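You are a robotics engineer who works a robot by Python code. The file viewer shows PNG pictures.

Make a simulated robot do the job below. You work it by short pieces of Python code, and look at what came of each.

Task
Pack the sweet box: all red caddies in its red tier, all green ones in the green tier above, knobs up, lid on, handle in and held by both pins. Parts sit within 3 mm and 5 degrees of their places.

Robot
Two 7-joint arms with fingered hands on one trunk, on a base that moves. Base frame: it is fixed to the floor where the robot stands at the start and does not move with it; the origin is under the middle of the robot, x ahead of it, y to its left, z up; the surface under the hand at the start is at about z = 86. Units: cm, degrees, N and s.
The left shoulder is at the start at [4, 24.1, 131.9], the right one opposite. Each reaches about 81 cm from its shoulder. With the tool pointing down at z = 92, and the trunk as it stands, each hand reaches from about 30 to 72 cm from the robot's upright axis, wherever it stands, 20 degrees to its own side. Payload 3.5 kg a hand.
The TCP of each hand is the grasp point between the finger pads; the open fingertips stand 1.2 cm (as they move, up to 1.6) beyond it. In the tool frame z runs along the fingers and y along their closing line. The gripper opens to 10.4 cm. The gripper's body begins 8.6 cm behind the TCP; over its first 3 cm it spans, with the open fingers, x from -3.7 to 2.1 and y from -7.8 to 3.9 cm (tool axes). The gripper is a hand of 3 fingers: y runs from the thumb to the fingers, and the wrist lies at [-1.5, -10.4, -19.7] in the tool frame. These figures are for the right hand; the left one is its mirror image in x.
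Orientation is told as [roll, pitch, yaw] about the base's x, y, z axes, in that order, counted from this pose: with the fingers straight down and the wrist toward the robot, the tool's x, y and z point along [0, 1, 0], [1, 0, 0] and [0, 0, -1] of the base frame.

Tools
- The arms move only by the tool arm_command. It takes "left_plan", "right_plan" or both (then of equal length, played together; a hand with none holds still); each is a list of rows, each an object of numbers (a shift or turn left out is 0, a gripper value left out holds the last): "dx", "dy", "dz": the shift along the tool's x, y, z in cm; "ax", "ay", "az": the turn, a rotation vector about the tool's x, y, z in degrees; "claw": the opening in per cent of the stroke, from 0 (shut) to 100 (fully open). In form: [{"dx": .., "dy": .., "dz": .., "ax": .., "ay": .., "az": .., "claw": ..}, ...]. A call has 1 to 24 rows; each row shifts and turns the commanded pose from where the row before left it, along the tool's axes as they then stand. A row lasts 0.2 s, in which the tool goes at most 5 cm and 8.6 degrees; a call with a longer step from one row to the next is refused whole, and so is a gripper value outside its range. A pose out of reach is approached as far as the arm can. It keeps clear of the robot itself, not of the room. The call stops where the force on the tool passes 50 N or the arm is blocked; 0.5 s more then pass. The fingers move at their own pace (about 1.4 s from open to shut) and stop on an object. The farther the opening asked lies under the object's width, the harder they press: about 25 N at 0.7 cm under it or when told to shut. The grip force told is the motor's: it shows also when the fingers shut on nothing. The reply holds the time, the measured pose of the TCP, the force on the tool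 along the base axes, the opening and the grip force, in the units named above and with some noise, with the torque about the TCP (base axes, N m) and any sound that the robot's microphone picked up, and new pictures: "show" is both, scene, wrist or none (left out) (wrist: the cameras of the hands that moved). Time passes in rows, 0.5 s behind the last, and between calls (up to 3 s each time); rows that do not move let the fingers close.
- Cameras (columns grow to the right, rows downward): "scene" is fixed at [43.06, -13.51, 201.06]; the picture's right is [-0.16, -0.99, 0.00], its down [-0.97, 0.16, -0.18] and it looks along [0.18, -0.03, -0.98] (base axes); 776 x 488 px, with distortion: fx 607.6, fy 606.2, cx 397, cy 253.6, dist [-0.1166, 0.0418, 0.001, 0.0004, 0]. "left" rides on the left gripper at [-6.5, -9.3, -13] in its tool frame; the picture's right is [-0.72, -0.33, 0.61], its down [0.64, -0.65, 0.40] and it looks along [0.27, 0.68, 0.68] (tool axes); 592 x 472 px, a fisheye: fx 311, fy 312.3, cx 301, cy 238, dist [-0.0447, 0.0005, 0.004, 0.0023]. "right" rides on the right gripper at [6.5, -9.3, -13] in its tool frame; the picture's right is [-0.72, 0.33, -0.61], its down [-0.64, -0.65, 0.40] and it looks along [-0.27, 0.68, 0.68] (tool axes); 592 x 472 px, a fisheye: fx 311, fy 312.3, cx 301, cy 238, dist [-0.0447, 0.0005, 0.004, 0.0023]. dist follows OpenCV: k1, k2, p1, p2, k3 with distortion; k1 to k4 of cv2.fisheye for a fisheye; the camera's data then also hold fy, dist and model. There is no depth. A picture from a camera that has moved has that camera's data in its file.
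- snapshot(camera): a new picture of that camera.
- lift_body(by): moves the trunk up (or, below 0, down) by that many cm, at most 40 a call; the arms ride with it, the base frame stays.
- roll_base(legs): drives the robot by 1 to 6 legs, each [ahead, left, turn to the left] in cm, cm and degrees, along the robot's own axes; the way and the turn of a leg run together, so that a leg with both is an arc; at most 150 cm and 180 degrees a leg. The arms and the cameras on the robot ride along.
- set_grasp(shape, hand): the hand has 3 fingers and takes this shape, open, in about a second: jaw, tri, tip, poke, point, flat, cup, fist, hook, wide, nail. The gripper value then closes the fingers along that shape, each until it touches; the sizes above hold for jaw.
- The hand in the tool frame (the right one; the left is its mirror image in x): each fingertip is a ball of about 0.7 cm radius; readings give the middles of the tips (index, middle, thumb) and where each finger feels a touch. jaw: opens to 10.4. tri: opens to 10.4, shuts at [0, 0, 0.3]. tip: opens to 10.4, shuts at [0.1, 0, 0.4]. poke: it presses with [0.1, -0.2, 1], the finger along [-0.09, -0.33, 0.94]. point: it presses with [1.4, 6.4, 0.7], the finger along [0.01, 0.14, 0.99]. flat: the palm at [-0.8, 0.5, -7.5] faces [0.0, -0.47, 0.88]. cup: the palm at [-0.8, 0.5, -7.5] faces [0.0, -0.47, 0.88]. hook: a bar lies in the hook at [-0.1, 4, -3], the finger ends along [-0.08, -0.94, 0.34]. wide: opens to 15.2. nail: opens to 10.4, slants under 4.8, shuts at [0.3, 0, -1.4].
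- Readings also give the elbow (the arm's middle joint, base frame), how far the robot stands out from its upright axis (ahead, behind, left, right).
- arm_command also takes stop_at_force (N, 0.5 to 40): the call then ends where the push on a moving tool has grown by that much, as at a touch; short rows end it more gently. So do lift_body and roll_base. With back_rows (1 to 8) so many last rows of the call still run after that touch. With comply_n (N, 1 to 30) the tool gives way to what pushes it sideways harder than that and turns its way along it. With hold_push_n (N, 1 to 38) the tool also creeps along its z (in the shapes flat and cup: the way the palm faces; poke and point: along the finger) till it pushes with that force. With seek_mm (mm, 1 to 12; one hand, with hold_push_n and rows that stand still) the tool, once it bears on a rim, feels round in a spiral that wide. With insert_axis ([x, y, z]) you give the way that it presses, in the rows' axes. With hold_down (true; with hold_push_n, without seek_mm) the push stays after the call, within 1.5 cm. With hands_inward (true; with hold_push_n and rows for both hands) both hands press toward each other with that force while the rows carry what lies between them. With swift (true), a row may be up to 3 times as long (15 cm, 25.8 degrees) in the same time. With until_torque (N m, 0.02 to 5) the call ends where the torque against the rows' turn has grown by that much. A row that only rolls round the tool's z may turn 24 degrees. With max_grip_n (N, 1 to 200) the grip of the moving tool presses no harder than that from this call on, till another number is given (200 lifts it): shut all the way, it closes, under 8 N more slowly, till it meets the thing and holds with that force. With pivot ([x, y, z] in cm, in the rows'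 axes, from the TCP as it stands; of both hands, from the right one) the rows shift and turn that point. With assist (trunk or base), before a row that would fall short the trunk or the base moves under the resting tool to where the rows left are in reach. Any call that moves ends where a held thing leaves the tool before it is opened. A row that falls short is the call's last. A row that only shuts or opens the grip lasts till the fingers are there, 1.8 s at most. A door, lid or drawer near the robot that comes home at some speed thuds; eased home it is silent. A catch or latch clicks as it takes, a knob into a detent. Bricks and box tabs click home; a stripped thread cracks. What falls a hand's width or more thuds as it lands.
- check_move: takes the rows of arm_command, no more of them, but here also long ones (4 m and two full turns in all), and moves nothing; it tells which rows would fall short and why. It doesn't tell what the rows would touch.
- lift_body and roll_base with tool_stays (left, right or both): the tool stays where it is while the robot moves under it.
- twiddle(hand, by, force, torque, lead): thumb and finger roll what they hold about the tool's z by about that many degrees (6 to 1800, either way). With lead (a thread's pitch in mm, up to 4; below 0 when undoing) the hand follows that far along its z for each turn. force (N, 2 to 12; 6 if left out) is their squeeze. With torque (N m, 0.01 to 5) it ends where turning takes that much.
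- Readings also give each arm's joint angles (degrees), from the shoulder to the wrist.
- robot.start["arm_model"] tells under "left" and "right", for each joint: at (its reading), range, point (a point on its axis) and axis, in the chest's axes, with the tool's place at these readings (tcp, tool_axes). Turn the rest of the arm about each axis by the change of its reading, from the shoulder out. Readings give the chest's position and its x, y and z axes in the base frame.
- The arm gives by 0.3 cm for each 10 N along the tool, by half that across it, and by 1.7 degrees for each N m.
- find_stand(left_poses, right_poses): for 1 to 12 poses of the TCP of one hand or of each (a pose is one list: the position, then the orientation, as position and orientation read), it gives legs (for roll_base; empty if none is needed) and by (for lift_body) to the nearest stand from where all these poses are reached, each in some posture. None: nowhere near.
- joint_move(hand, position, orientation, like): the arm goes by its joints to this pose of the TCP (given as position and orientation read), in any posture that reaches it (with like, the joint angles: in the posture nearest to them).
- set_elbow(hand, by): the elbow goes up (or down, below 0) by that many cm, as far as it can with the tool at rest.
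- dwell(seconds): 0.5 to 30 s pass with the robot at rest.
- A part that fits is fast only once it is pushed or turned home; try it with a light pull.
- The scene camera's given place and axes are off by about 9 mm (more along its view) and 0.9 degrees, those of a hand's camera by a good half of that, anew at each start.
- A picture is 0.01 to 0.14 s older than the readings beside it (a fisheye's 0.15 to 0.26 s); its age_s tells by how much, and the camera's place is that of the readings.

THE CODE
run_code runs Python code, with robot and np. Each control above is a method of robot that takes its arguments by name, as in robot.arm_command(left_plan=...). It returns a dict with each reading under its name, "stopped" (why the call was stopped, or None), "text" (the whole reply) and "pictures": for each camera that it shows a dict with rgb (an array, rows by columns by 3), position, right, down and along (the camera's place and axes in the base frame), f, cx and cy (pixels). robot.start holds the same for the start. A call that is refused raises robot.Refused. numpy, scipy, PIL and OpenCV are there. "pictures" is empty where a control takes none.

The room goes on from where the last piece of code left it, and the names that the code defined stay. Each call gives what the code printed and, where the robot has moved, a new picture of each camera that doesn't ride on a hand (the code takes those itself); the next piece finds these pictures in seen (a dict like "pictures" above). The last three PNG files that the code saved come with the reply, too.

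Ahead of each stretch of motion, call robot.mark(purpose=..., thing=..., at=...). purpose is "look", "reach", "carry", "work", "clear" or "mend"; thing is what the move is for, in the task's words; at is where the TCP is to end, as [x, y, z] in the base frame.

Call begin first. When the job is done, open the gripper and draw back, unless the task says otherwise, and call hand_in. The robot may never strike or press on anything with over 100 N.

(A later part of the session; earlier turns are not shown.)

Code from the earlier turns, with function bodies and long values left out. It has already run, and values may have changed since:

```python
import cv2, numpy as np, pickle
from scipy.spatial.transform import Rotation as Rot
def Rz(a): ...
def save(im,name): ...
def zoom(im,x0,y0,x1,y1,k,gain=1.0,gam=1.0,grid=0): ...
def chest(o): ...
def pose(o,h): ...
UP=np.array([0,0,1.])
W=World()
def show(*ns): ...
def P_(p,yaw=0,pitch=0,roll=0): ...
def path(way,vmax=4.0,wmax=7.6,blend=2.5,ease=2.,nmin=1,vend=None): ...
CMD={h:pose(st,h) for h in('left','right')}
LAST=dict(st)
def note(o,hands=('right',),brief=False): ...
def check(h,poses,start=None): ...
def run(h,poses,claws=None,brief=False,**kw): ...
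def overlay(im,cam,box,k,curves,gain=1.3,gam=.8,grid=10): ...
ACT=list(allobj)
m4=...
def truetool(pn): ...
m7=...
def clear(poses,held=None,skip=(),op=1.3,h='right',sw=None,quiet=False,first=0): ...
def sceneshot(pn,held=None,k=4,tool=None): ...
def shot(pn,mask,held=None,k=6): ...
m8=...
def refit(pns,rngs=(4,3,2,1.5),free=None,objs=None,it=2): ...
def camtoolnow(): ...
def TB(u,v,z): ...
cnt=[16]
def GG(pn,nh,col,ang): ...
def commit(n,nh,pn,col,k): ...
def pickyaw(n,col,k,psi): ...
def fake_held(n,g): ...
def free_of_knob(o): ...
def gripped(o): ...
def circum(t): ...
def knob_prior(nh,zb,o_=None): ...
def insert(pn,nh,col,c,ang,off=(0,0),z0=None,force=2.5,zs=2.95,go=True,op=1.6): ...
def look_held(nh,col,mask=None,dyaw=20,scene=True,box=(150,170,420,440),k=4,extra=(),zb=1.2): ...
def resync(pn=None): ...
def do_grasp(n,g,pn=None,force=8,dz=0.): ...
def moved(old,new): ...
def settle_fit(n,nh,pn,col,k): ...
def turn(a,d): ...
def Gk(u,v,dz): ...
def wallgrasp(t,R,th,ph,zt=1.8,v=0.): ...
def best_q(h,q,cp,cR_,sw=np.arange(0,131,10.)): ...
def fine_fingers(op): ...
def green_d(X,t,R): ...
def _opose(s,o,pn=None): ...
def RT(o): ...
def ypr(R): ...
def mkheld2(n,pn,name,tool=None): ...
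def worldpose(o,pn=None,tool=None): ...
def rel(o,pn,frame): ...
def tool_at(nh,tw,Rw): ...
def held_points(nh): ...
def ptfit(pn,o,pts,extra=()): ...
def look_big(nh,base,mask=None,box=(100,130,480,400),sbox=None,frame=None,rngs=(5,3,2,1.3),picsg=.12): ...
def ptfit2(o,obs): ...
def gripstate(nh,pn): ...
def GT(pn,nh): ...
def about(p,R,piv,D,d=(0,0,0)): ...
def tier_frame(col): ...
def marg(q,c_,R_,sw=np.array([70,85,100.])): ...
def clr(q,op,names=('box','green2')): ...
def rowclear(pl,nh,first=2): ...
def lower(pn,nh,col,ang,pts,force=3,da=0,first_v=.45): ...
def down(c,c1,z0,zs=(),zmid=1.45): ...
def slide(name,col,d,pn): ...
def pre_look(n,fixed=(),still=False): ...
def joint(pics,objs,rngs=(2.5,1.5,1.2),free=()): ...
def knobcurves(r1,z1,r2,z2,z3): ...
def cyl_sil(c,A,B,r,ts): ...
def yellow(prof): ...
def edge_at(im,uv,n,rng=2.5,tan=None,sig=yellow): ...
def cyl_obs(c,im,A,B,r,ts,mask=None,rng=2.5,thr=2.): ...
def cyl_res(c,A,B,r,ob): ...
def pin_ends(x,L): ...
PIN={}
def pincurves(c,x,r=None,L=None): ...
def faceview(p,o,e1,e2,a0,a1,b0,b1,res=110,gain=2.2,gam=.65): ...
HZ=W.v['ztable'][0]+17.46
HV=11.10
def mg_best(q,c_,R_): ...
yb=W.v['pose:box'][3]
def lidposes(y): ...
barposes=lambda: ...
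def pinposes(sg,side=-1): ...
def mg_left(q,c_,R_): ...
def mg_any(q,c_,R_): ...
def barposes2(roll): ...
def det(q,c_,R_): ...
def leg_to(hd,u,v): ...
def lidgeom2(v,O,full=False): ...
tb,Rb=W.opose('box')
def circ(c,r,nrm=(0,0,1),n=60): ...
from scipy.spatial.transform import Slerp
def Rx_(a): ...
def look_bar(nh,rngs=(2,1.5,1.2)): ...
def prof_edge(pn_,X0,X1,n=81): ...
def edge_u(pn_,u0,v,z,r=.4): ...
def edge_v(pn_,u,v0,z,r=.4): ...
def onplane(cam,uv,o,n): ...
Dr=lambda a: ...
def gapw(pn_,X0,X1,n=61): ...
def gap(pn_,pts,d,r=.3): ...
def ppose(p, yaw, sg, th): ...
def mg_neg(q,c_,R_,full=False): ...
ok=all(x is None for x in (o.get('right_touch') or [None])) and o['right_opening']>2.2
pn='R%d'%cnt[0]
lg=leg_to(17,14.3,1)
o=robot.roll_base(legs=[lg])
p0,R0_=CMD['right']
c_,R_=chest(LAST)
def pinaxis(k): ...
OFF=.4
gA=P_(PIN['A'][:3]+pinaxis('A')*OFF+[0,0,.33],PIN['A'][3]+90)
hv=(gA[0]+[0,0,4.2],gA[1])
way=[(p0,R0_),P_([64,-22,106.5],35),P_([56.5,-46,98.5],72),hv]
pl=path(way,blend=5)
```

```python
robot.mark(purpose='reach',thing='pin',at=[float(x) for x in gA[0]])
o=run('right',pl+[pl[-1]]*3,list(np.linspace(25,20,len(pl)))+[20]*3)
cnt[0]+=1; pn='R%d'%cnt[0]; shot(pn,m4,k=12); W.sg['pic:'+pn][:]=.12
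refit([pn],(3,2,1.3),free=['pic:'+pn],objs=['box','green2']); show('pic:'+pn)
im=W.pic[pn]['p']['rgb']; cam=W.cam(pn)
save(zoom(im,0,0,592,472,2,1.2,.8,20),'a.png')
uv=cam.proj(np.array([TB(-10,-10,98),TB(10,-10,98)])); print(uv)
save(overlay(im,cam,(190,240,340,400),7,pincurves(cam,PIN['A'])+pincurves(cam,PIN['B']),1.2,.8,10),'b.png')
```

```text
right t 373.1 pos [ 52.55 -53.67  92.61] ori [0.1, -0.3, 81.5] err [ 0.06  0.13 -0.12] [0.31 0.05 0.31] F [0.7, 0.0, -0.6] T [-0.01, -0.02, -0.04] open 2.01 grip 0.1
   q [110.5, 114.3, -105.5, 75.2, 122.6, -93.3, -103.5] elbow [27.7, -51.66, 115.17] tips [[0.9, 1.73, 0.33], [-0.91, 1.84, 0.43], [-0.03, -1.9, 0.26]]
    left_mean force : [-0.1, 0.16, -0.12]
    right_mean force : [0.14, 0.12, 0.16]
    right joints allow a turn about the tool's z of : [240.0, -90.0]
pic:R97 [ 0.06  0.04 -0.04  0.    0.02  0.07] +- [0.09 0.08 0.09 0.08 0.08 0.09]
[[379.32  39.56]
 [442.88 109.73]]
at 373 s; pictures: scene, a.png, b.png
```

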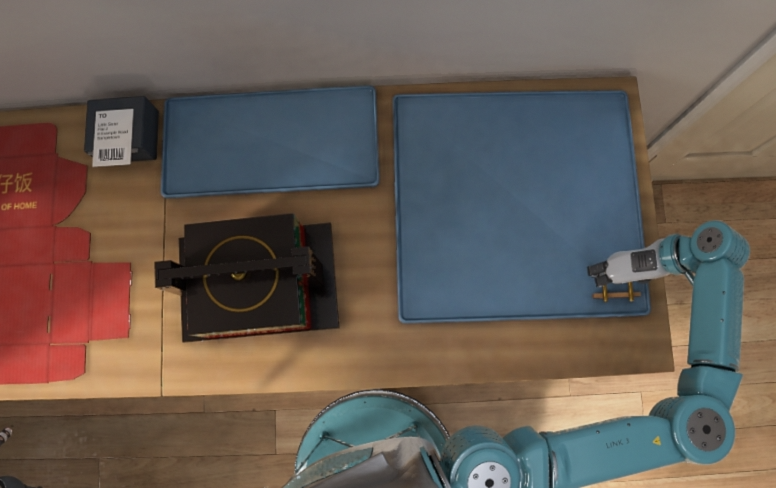

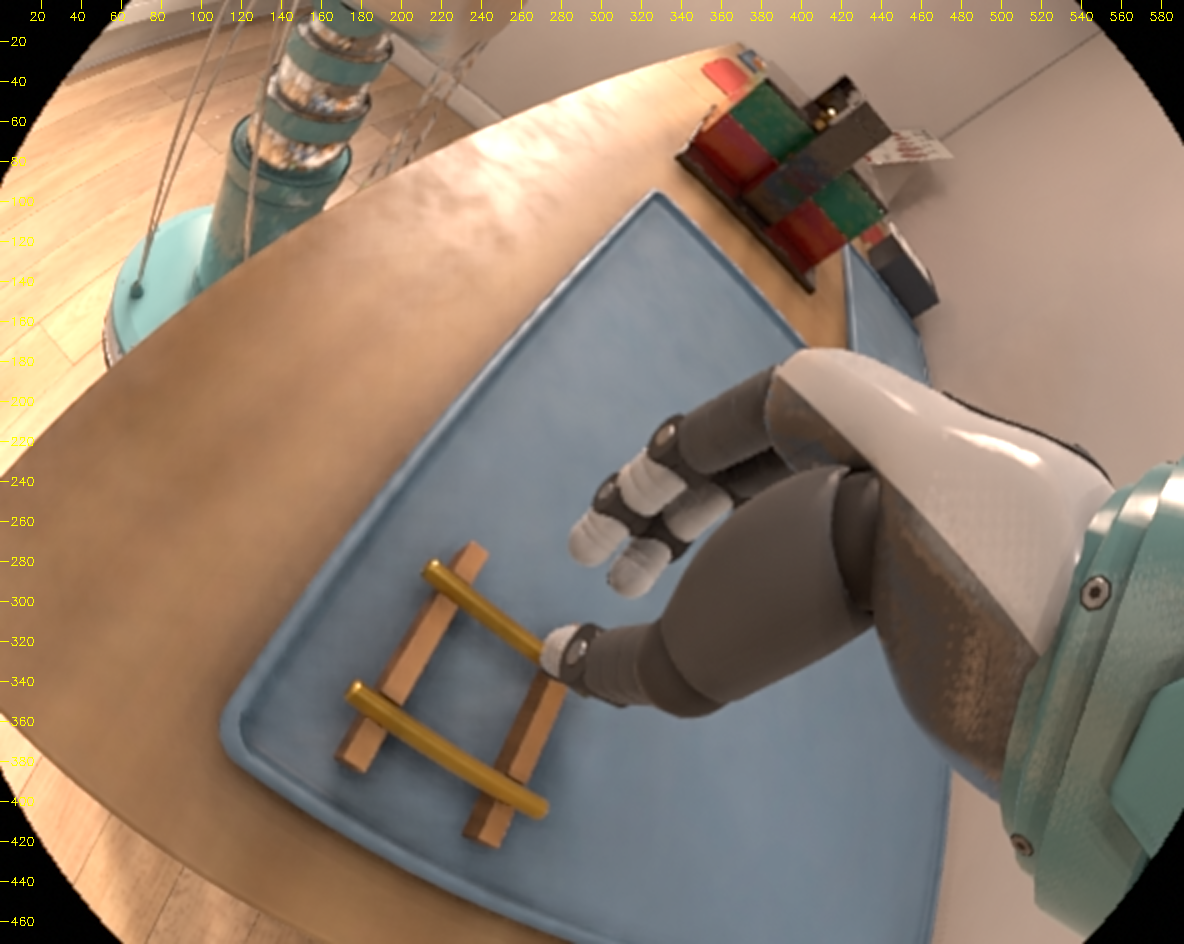

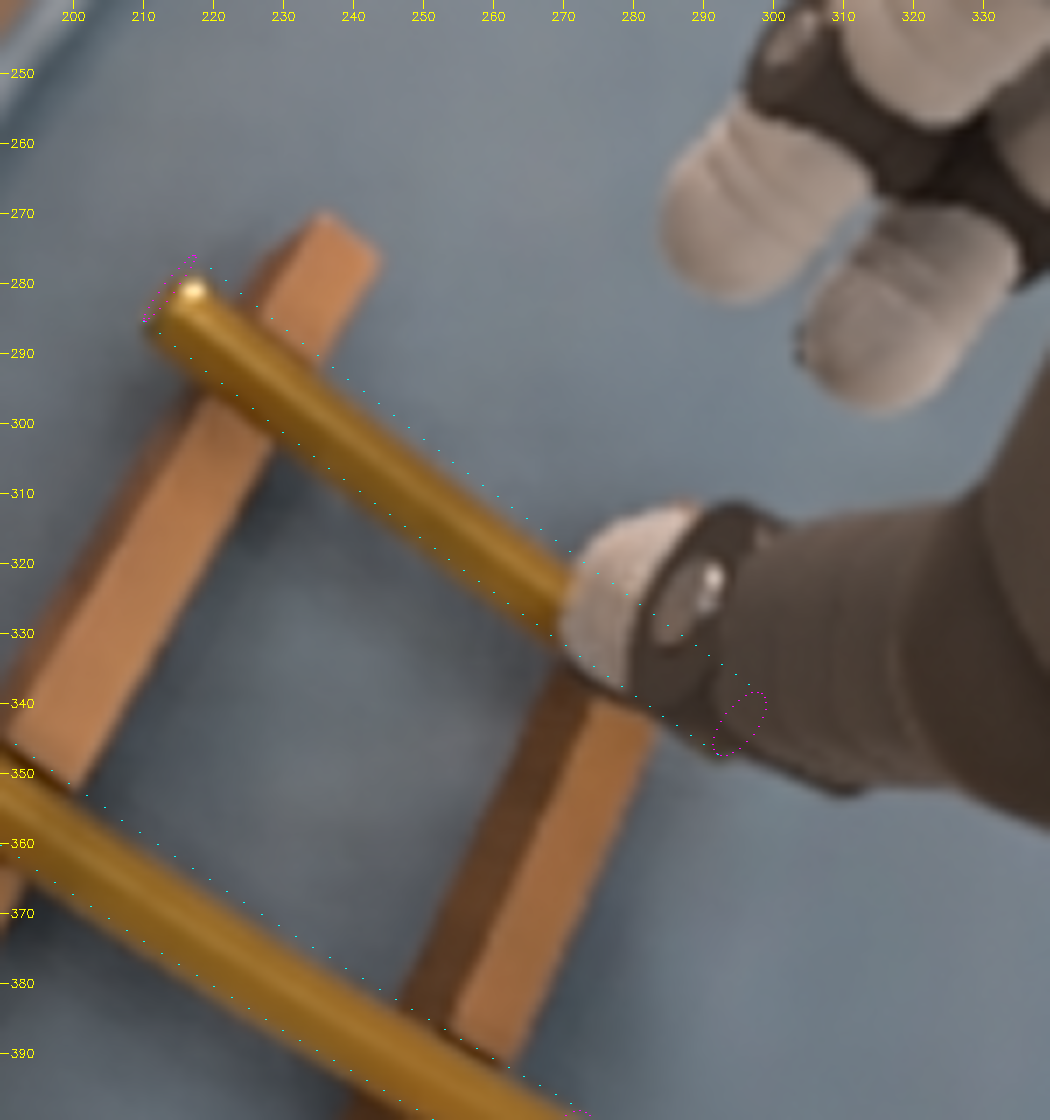

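```python
import cv2
def rect_view(pn_,o,e1,e2,a0,a1,b0,b1,res=50,gain=1.6,gam=.7,lines=()):
    c=W.cam(pn_); im=W.pic[pn_]['p']['rgb'].astype(np.float32)
    A=np.arange(a0,a1,1/res); B=np.arange(b1,b0,-1/res); X=o+A[None,:,None]*e1+B[:,None,None]*e2
    uv=c.proj(X.reshape(-1,3)).reshape(len(B),len(A),2).astype(np.float32)
    z=cv2.remap(im,uv[...,0],uv[...,1],cv2.INTER_CUBIC); z=(255*np.clip(gain*np.clip(z,0,255)/255,0,1)**gam).astype(np.uint8)
    for kind,val in lines:
        if kind=='h': z[int((b1-val)*res),::6]=(0,255,255)
        else: z[::6,int((val-a0)*res)]=(0,255,255)
    return z
z=rect_view(pn,TB(0,-9.76,0)+[0,0,86.44],Rb[:,0],UP,-12,12,4,16,55,2.2,.6,[('h',6.35),('h',11.59),('h',12.39)])
save(z,'a.png')
save(zoom(im,335,25,460,150,9,1.8,.65,10),'b.png')
```

```text
at 373 s; pictures: a.png, b.png
```

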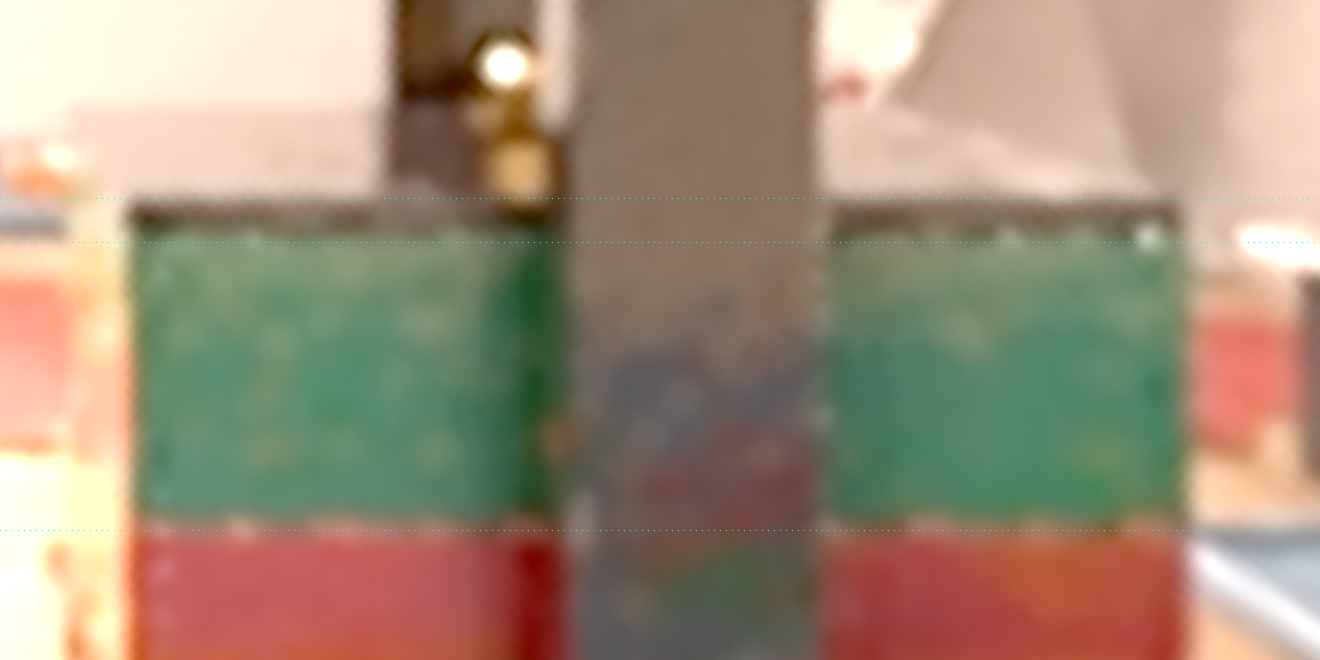

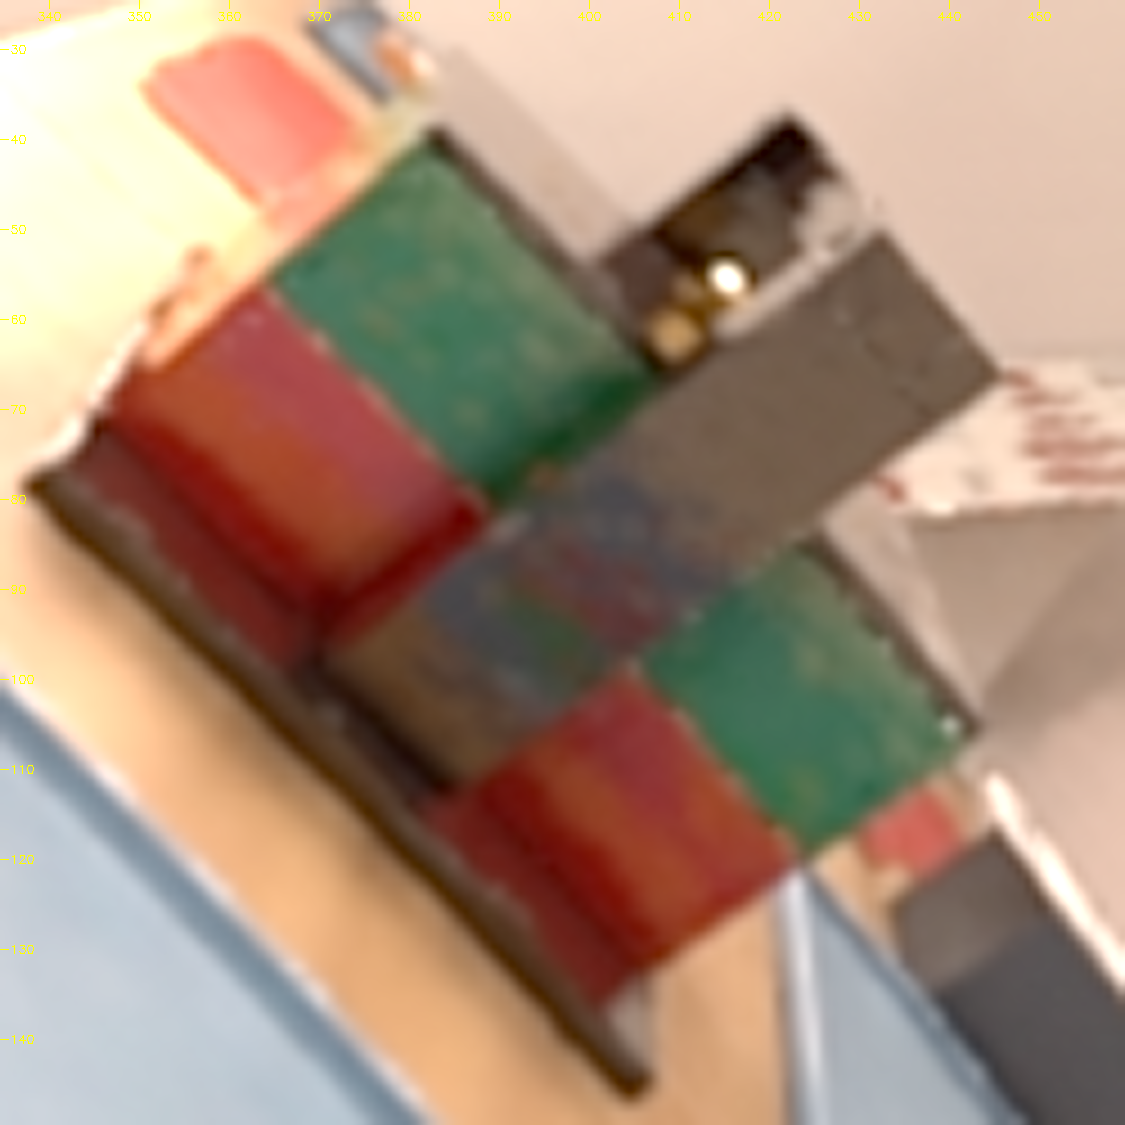

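```python
from scipy.optimize import least_squares
def pin_measure(x,pics,rng):
    A,B=pin_ends(x,x[6]); ob={}
    for p_,ts in pics.items():
        c=W.cam(p_); ob[p_]=cyl_obs(c,W.pic[p_]['p']['rgb'].astype(float),A,B,x[5],ts,W.pic[p_].get('mask'),rng)
    return ob
def end_obs(c,im,A,B,r,rng=3):
    """silhouette of the end A (flat with chamfer) measured along the projected axis"""
    u=c.proj(A); d=c.proj(A+(A-B)*.02)-u; sc=np.linalg.norm(d)/(.02*np.linalg.norm(A-B)); d/=np.linalg.norm(d)
    rim=c.proj(circ(A,r*.75,B-A,36)); far=((rim-u)@d).max()
    e=edge_at(im,u+d*far,d,rng,np.array([d[1],-d[0]])); return None if e is None else (u+d*(far+e[0]),d)
def end_res(c,A,B,r,eo):
    rim=c.proj(circ(A,r*.75,B-A,36)); return ((rim-eo[0])@eo[1]).max()
def pin_fit(x0,pics,ends,sg,rngs=(3,2,1.5),bias=0.):
    x=x0.copy(); sg=np.array(sg,float)
    for rng in rngs:
        ob=pin_measure(x,pics,rng); A,B=pin_ends(x,x[6]); eo={}
        for p_,i in ends:
            e=end_obs(W.cam(p_),W.pic[p_]['p']['rgb'].astype(float),*( (A,B) if i==0 else (B,A)),x[5],rng+1)
            if e is not None: eo[(p_,i)]=e
        def f(y):
            A,B=pin_ends(y,y[6]); r=[cyl_res(W.cam(p_),A,B,y[5],o_)/.4 for p_,o_ in ob.items()]
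            r.append([end_res(W.cam(p_),*((A,B) if i==0 else (B,A)),y[5],e)/.25 for (p_,i),e in eo.items()]); r.append((y-x0)/sg); return np.concatenate(r)
        s=least_squares(f,x,loss='soft_l1'); x=s.x
    sd=np.sqrt(np.diag(np.linalg.inv(s.jac.T@s.jac)))
    return x,sd,{p_:(len(o_),round(float(np.sqrt(np.mean(cyl_res(W.cam(p_),*pin_ends(x,x[6]),x[5],o_)**2))),2) if len(o_) else None) for p_,o_ in ob.items()}
ts=np.r_[np.linspace(.04,.09,2),np.linspace(.25,.75,12),np.linspace(.91,.96,2)]
PF={}
for k in 'AB':
    x0=PIN[k].copy(); x0[4]=0
    for nm,pics,ends,sg in (('R97 z fixed',{pn:ts},[(pn,0)]+([(pn,1)] if k=='B' else []),[1,1,.001,3,.01,.1,.2 if k=='B' else .01]),
                       ('S88',{'S88':ts},[('S88',0),('S88',1)],[1,1,.001,3,.01,.1,.2]),
                       ('R88',{'R88':ts},[('R88',0),('R88',1)],[1,1,.001,3,.01,.1,.2]),
                       ('all',{pn:ts,'S88':ts,'R88':ts},[(pn,0),('S88',0),('S88',1)],[1,1,1,3,.01,.1,.2])):
        x,sd,st_=pin_fit(x0,pics,ends,sg); print(k,nm,x.round(3),sd.round(2),st_); PF[k,nm]=x
save(overlay(im,cam,(160,260,300,420),7,pincurves(cam,PF['A','R97 z fixed'])+pincurves(cam,PF['B','R97 z fixed']),1.2,.8,10),'b.png')
```

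```text
A R97 z fixed [ 52.11 -53.89  88.2   -8.79   0.     0.36   7.46] [0.02 0.01 0.   0.34 0.01 0.01 0.01] {'R97': (23, 0.26)}
A S88 [ 52.12 -53.71  88.2   -8.42   0.     0.43   7.45] [0.03 0.02 0.   0.43 0.01 0.01 0.06] {'S88': (32, 0.11)}
A R88 [ 52.06 -53.84  88.2   -8.1    0.     0.37   7.44] [0.02 0.02 0.   0.67 0.01 0.01 0.05] {'R88': (31, 0.36)}
A all [ 52.12 -53.85  88.16  -8.35   0.     0.37   7.45] [0.02 0.01 0.01 0.29 0.01 0.01 0.05] {'R97': (23, 0.32), 'S88': (32, 0.74), 'R88': (30, 0.4)}
B R97 z fixed [ 51.38 -58.83  88.2   -8.71   0.     0.39   7.47] [0.01 0.01 0.   0.2  0.01 0.01 0.02] {'R97': (31, 0.38)}
B S88 [ 51.36 -58.64  88.2   -8.63  -0.     0.42   7.56] [0.03 0.02 0.   0.42 0.01 0.01 0.07] {'S88': (32, 0.12)}
B R88 [ 51.33 -58.88  88.2   -8.55   0.     0.41   7.46] [0.02 0.02 0.   0.7  0.01 0.01 0.05] {'R88': (32, 0.37)}
B all [ 51.39 -58.82  88.2   -8.58   0.     0.39   7.49] [0.02 0.01 0.01 0.17 0.01 0.01 0.05] {'R97': (32, 0.5), 'S88': (32, 0.89), 'R88': (31, 0.41)}
at 373 s; pictures: b.png
```

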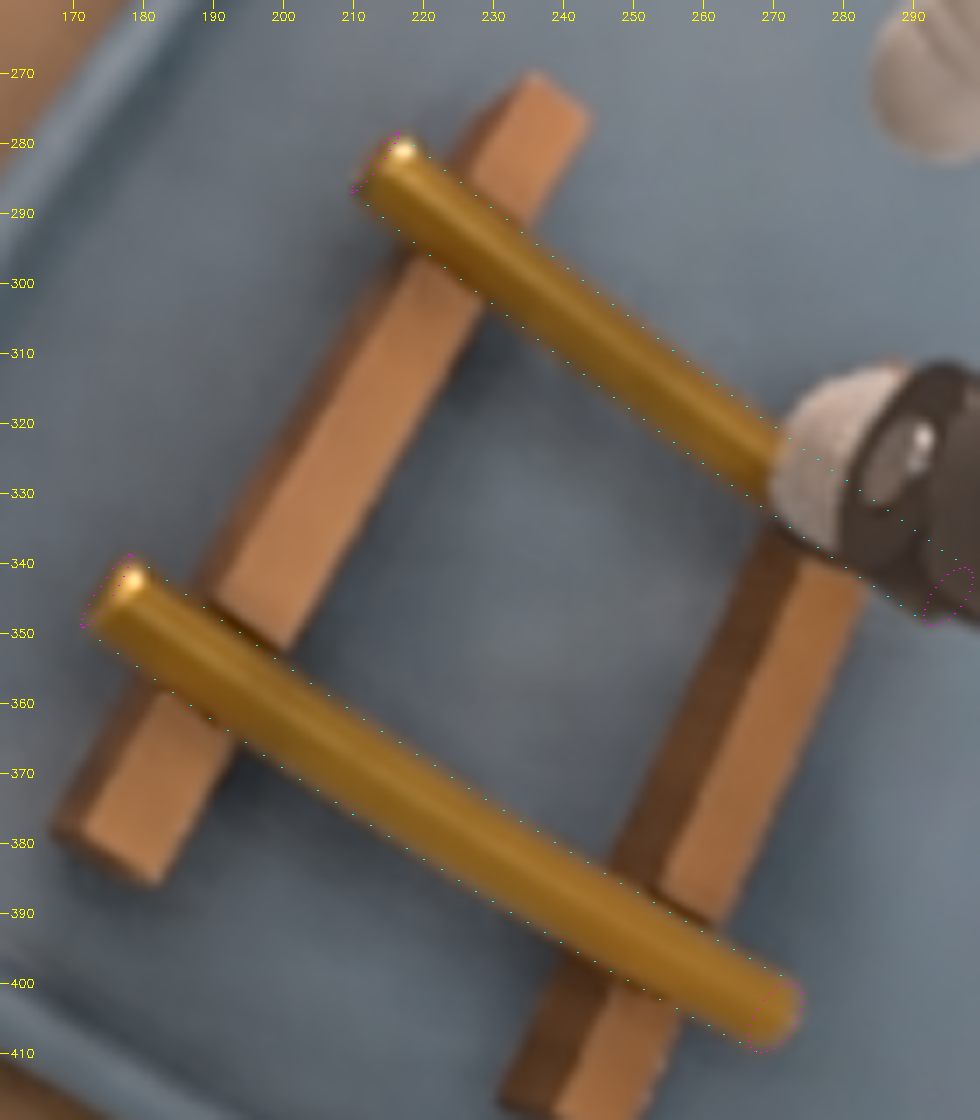

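```python
PIN['A']=np.array([52.11,-53.88,88.19,-8.6,0,.375,7.47]); PIN['B']=np.array([51.38,-58.83,88.19,-8.65,0,.375,7.47])
ax=pinaxis('A')
for uv in [(273,341),(254,385),(235,290),(201,352)]: print(round((onplane(cam,uv,np.array([0,0,88.05]),UP)-PIN['A'][:3])@ax,2),end=' ')
OFF=.25
resync(pn); p0,R0_=CMD['right']; tp,tR=truetool(pn); D=R0_@tR.T; print(p0-tp)
gA=P_(PIN['A'][:3]+ax*OFF+[0,0,.34],PIN['A'][3]+90); tgt=gA[0]+(p0-tp); Rg=D@gA[1]
d=p0[2]-tgt[2]
pl=[(tgt+[0,0,d*f],Rg) for f in(.65,.3,.08,0)]
ck=check('right',pl)
if 'every row' in ck['text']:
    o=run('right',pl+[pl[-1]]*2,[19,18,17,17,17,17])
    cnt[0]+=1; pn='R%d'%cnt[0]; shot(pn,m4,k=8); W.sg['pic:'+pn][:]=.12
    im=W.pic[pn]['p']['rgb']; cam=W.cam(pn); tp,tR=truetool(pn)
    for k in 'AB':
        x,sd,st_=pin_fit(PIN[k],{pn:ts},[(pn,0)]+([(pn,1)] if k=='B' else []),[1,1,.001,3,.01,.01,.01],(4,3,2)); print(k,x.round(3),sd.round(2),st_,'in tool',(tR.T@(x[:3]-tp)).round(2)); PF[k]=x
    save(overlay(im,cam,(190,230,350,410),6,pincurves(cam,PF['A'])+pincurves(cam,PF['B']),1.2,.8,10),'b.png')
```

```text
2.06 2.13 -2.15 -2.04 resync [-0.07  0.1  -0.1 ]
[ 0.04  0.03 -0.04]
check: every row is in reach
right t 374.8 pos [ 52.52 -53.94  88.57] ori [-0.4, 0.2, 81.4] err [ 0.12 -0.06  0.08] [-0.24 -0.32 -0.13] F [-0.6, -0.3, -0.6] T [0.03, -0.03, 0.01] open 1.75 grip 0.1
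   q [111.7, 113.3, -114.2, 73.2, 124.2, -87.0, -108.5] elbow [28.17, -51.43, 114.73] tips [[0.89, 1.55, 0.48], [-0.89, 1.6, 0.43], [0.01, -1.67, 0.23]]
    left_mean force : [-0.38, 0.21, -0.09]
    right_mean force : [0.03, 0.2, 0.07]
    right joints allow a turn about the tool's z of : [80.0, -90.0]
A [ 52.3  -53.87  88.19  -8.47   0.     0.37   7.47] [0.02 0.01 0.   0.34 0.01 0.01 0.01] {'R98': (22, 0.27)} in tool [0.28 0.01 0.48]
B [ 51.59 -58.85  88.19  -8.7   -0.     0.4    7.47] [0.01 0.01 0.   0.26 0.01 0.01 0.01] {'R98': (32, 0.86)} in tool [ 0.23 -5.02  0.51]
at 375 s; pictures: scene, b.png
```

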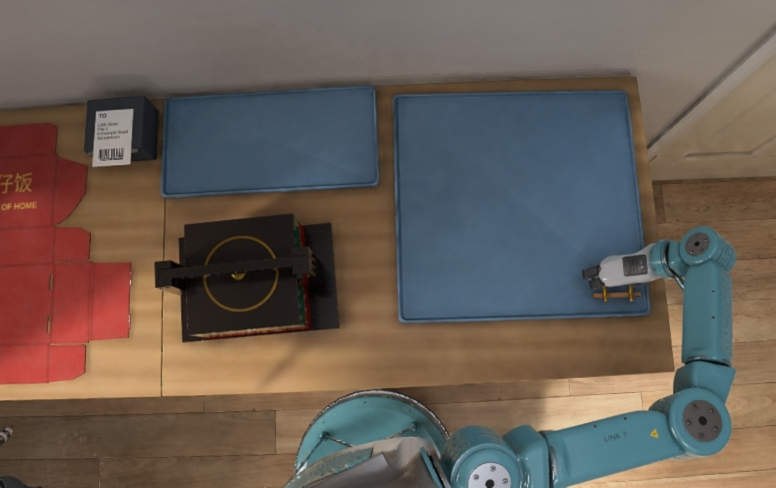

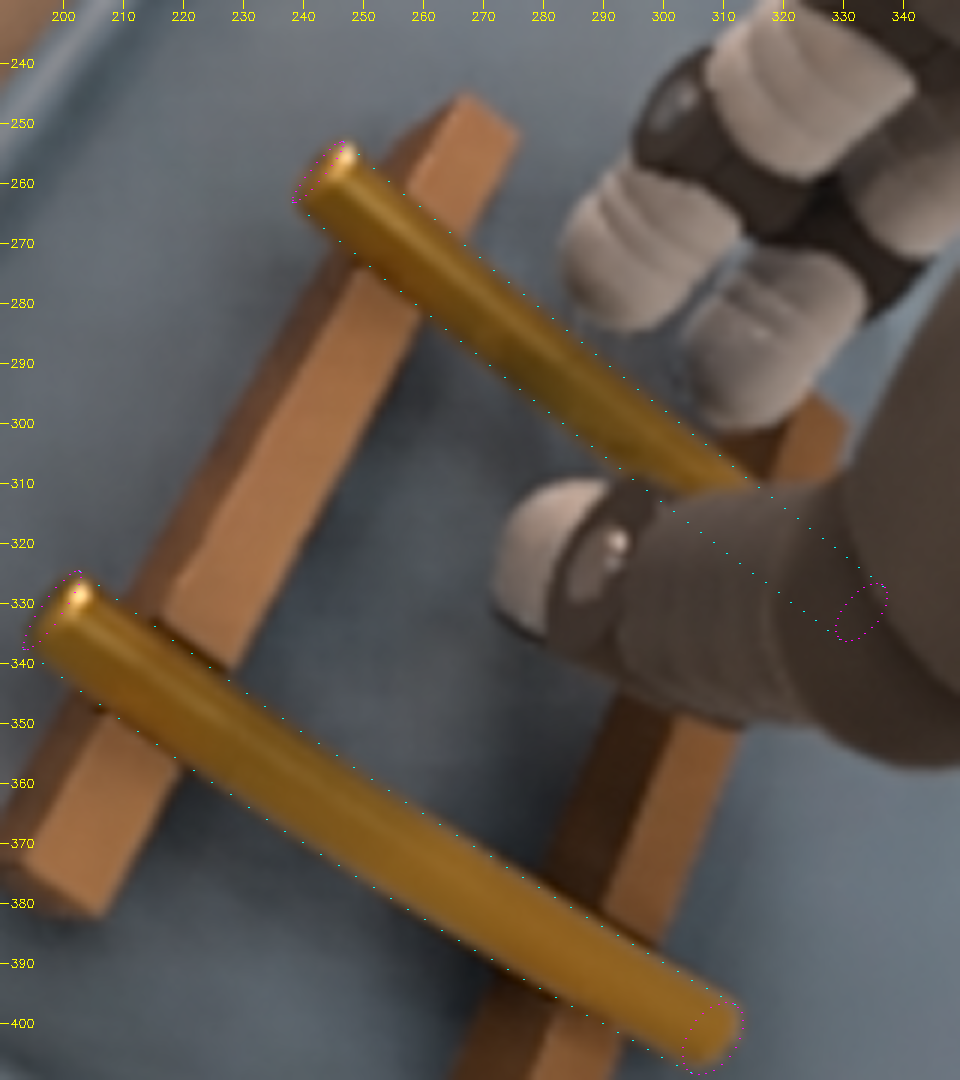

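```python
p0,R0_=CMD['right']; q=(p0+[0,0,-.08],R0_)
o=run('right',[q,q,q],[0,0,0],max_grip_n=10); print(gripped(o))
cnt[0]+=1; pn='R%d'%cnt[0]; shot(pn,m7|m8,k=8); W.sg['pic:'+pn][:]=.12
im=W.pic[pn]['p']['rgb']; cam=W.cam(pn); tp,tR=truetool(pn)
tsh=np.linspace(.03,.5,16)
for k in 'AB':
    x,sd,st_=pin_fit(PF[k],{pn:tsh if k=='A' else ts},[(pn,0)]+([(pn,1)] if k=='B' else []),[1,1,.001,3,.01,.01,.01],(4,3,2)); print(k,x.round(3),sd.round(2),st_,'in tool',(tR.T@(x[:3]-tp)).round(2)); PF[k]=x
save(overlay(im,cam,(190,230,350,410),6,pincurves(cam,PF['A'])+pincurves(cam,PF['B']),1.2,.8,10),'b.png')
```

```text
right t 376.1 pos [ 52.39 -53.74  88.48] ori [-0.4, 0.2, 81.4] err [-0.01  0.14  0.07] [-0.24 -0.32 -0.13] F [0.0, 1.9, -0.1] T [0.04, 0.0, -0.04] open 0.42 grip 10.2
   q [111.7, 113.3, -114.5, 73.3, 124.2, -86.9, -108.6] elbow [28.17, -51.43, 114.73] tips [[0.93, 0.86, 0.49], [-0.92, 0.76, 0.46], [-0.05, -0.99, 0.28]]
    left_mean force : [-0.26, 0.31, -0.13]
    right_mean force : [0.12, 1.29, 0.28]
    right_touch : [[0.87, 0.33, 0.45], [-0.92, 0.27, 0.42], [0.01, -0.33, 0.34]]
    right joints allow a turn about the tool's z of : [80.0, -90.0]
True
A [ 52.26 -53.82  88.19  -8.99   0.     0.37   7.47] [0.02 0.03 0.   0.69 0.01 0.01 0.01] {'R99': (18, 0.24)} in tool [0.23 0.02 0.45]
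B [ 51.53 -58.8   88.19  -8.79  -0.     0.41   7.48] [0.02 0.01 0.   0.26 0.01 0.01 0.01] {'R99': (32, 0.78)} in tool [ 0.19 -5.02  0.48]
at 376 s; pictures: scene, b.png
```

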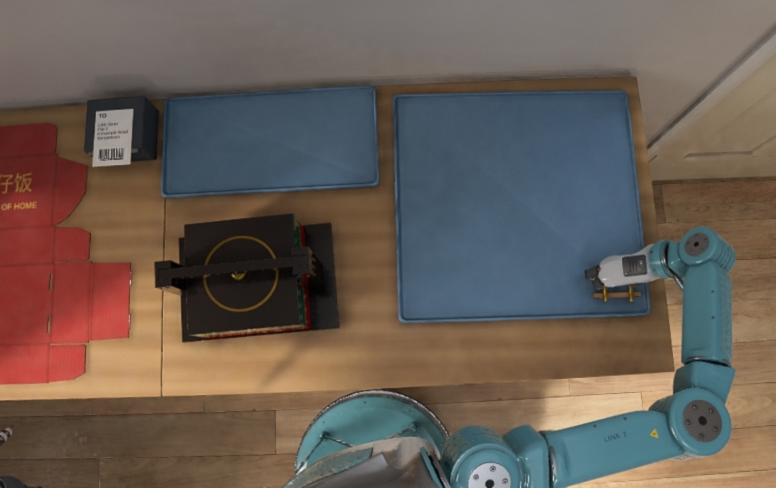

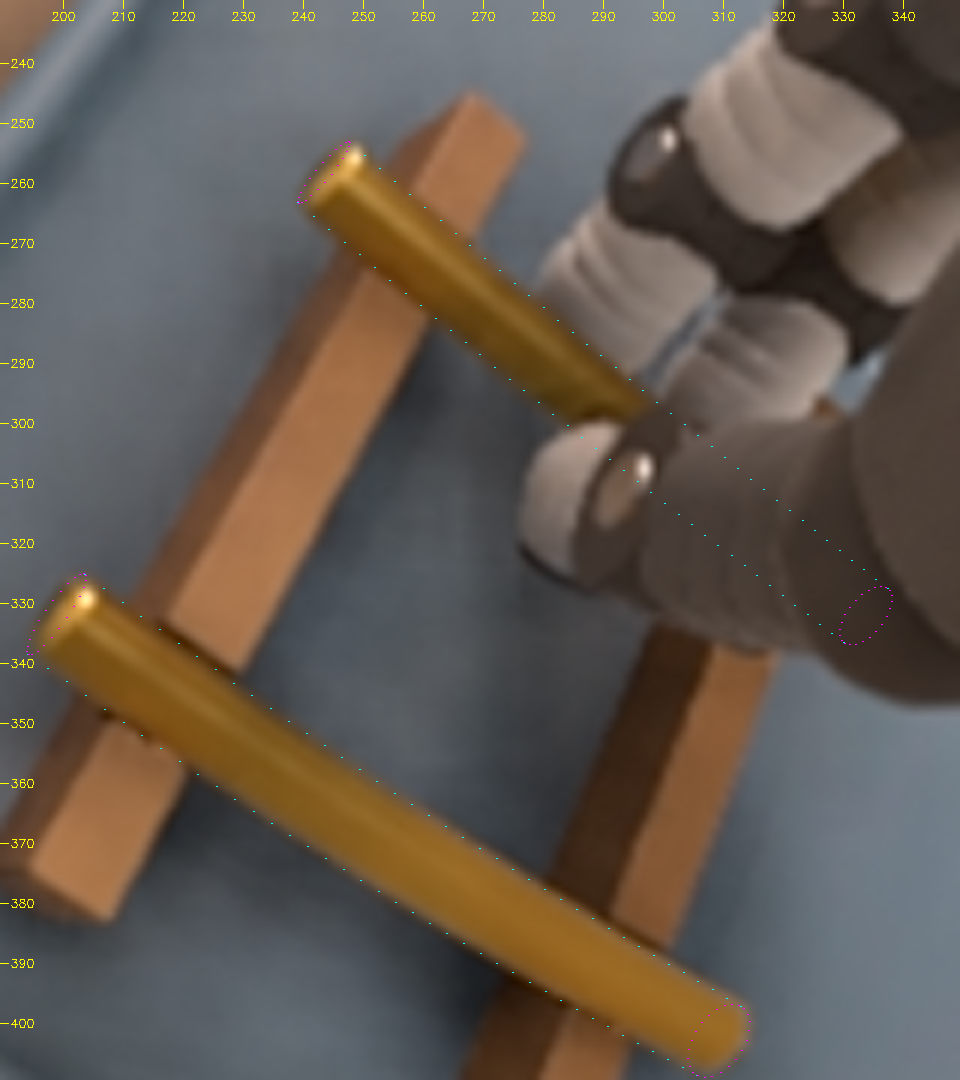

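```python
A_,B_=pin_ends(PF['A'],7.47); HPin=dict(tip=tR.T@(A_-tp),rear=tR.T@(B_-tp)); print(HPin)
resync(pn); p0,R0_=CMD['right']; c_,R_=chest(LAST)
Ri=P_([0,0,0],yb+90)[1]
def ins_pose(v,utip,H=None):
    H=H or HPin; return TB(utip,v,HZ)-Ri@H['tip'],Ri
pre=ins_pose(HV,2.14+.8); print(pre[0])
way=[(p0,R0_),(p0+[.2,.3,4],R0_),P_([64,-33,103],83),(TB(10,-12,106.5),Ri),(TB(9.2,7,105.5),Ri),pre]
pl=[(p0+[0,0,.6],R0_)]+path(way,vmax=4.7,blend=4,ease=1.5); print(len(pl))
print([tuple(q[0].round(1).tolist()) for q in pl]); print([int(mg_neg(q,c_,R_)) for q in pl])
ck=check('right',pl); clear(pl,op=.5,first=3)
```

```text
{'tip': array([3.97, 0.03, 0.43]), 'rear': array([-3.5 ,  0.  ,  0.48])}
resync [0.06 0.06 0.18]
[ 71.5   21.54 104.33]
21
[(52.5, -53.8, 89.2), (52.6, -53.6, 90.1), (53.9, -51.3, 93.6), (55.9, -47.7, 95.5), (57.9, -44.1, 97.4), (59.9, -40.4, 99.2), (61.9, -36.7, 101.1), (63.8, -32.9, 102.7), (65.2, -28.6, 103.5), (66.5, -24.3, 104.0), (67.7, -19.9, 104.5), (68.9, -15.5, 105.0), (70.2, -11.1, 105.4), (71.4, -6.8, 105.9), (72.5, -2.4, 106.3), (72.9, 2.2, 106.3), (73.1, 6.8, 106.1), (73.3, 11.3, 105.8), (73.3, 15.9, 105.5), (72.1, 20.2, 104.7), (71.5, 21.5, 104.3)]
[29, 29, 30, 32, 30, 33, 35, 36, 37, 37, 39, 43, 44, 46, 48, 50, 51, 46, 37, 29, 27]
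check: every row is in reach
clear {'tips': (3.02, 'box9', 20), 'hand': (3.78, 'box9', 20), 'arm': (13.37, 'box13', 20)} swivel 98.0 min joint margin 27
at 376 s; pictures: scene
```

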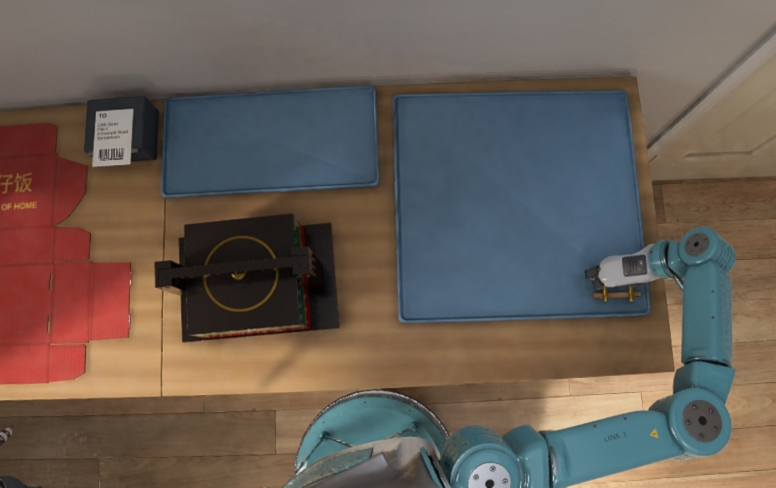

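```python
robot.mark(purpose='carry',thing='pin',at=[float(x) for x in ins_pose(HV,0)[0]])
o=run('right',pl+[pl[-1]]*3)
def look_pin(H,sbox):
    cnt[0]+=1; pn='R%d'%cnt[0]; sn='S%d'%cnt[0]; shot(pn,m7|m8,k=10); W.sg['pic:'+pn][:]=.15
    refit([pn],(4,3,2,1.3),free=['pic:'+pn],objs=ACT); show('pic:'+pn)
    tp,tR=truetool(pn); sceneshot(sn,k=12); W.pic[sn]['mask']=None
    A,B=tp+tR@H['tip'],tp+tR@H['rear']; d=(B-A)/7.47
    x=np.r_[(A+B)/2,np.degrees(np.arctan2(d[1],d[0])),-np.degrees(np.arcsin(d[2])),.375,7.47]
    print('predicted tip',(Rb.T@(A-TB(0,0,HZ))).round(2),'tool',(Rb.T@(tp-TB(0,0,HZ))).round(2))
    save(W.draw(pn,(0,0,592,472),2,1.3,.75),'a.png')
    save(overlay(W.pic[pn]['p']['rgb'],W.cam(pn),(180,190,320,330),8,pincurves(W.cam(pn),x),1.5,.7,10),'b.png')
    save(overlay(W.pic[sn]['p']['rgb'],W.cam(sn),sbox,12,pincurves(W.cam(sn),x),1.5,.7,10),'c.png')
    return pn,sn,x
pn,sn,x=look_pin(HPin,(130,200,210,290))
```

```text
right t 380.9 pos [ 71.65  21.72 103.98] ori [0.0, 0.1, 85.7] err [ 0.15  0.18 -0.35] [-0.1   0.01  0.1 ] F [-0.3, 0.6, -0.8] T [0.01, -0.01, 0.04] open 0.35 grip 9.8
   q [107.8, 4.4, -96.2, 50.3, 117.0, -58.1, -27.8] elbow [57.03, -12.11, 122.8] tips [[0.93, 0.86, 0.49], [-0.92, 0.76, 0.46], [0.07, -0.99, 0.23]]
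    left_mean force : [-0.12, -0.27, -0.07]
    right_mean force : [0.07, 0.1, -0.51]
    right_touch : [[0.96, 0.23, 0.38], [-0.95, 0.42, 0.39], [0.08, -0.38, 0.39]]
    right joints allow a turn about the tool's z of : [110.0, -10.0]
pic:R100 [-0.08 -0.05  0.22 -0.11 -0.24  0.03] +- [0.02 0.03 0.03 0.09 0.09 0.04]
predicted tip [ 3.   11.38 -0.41] tool [ 6.97 11.36  0.  ]
at 381 s; pictures: scene, a.png, b.png, c.png
```

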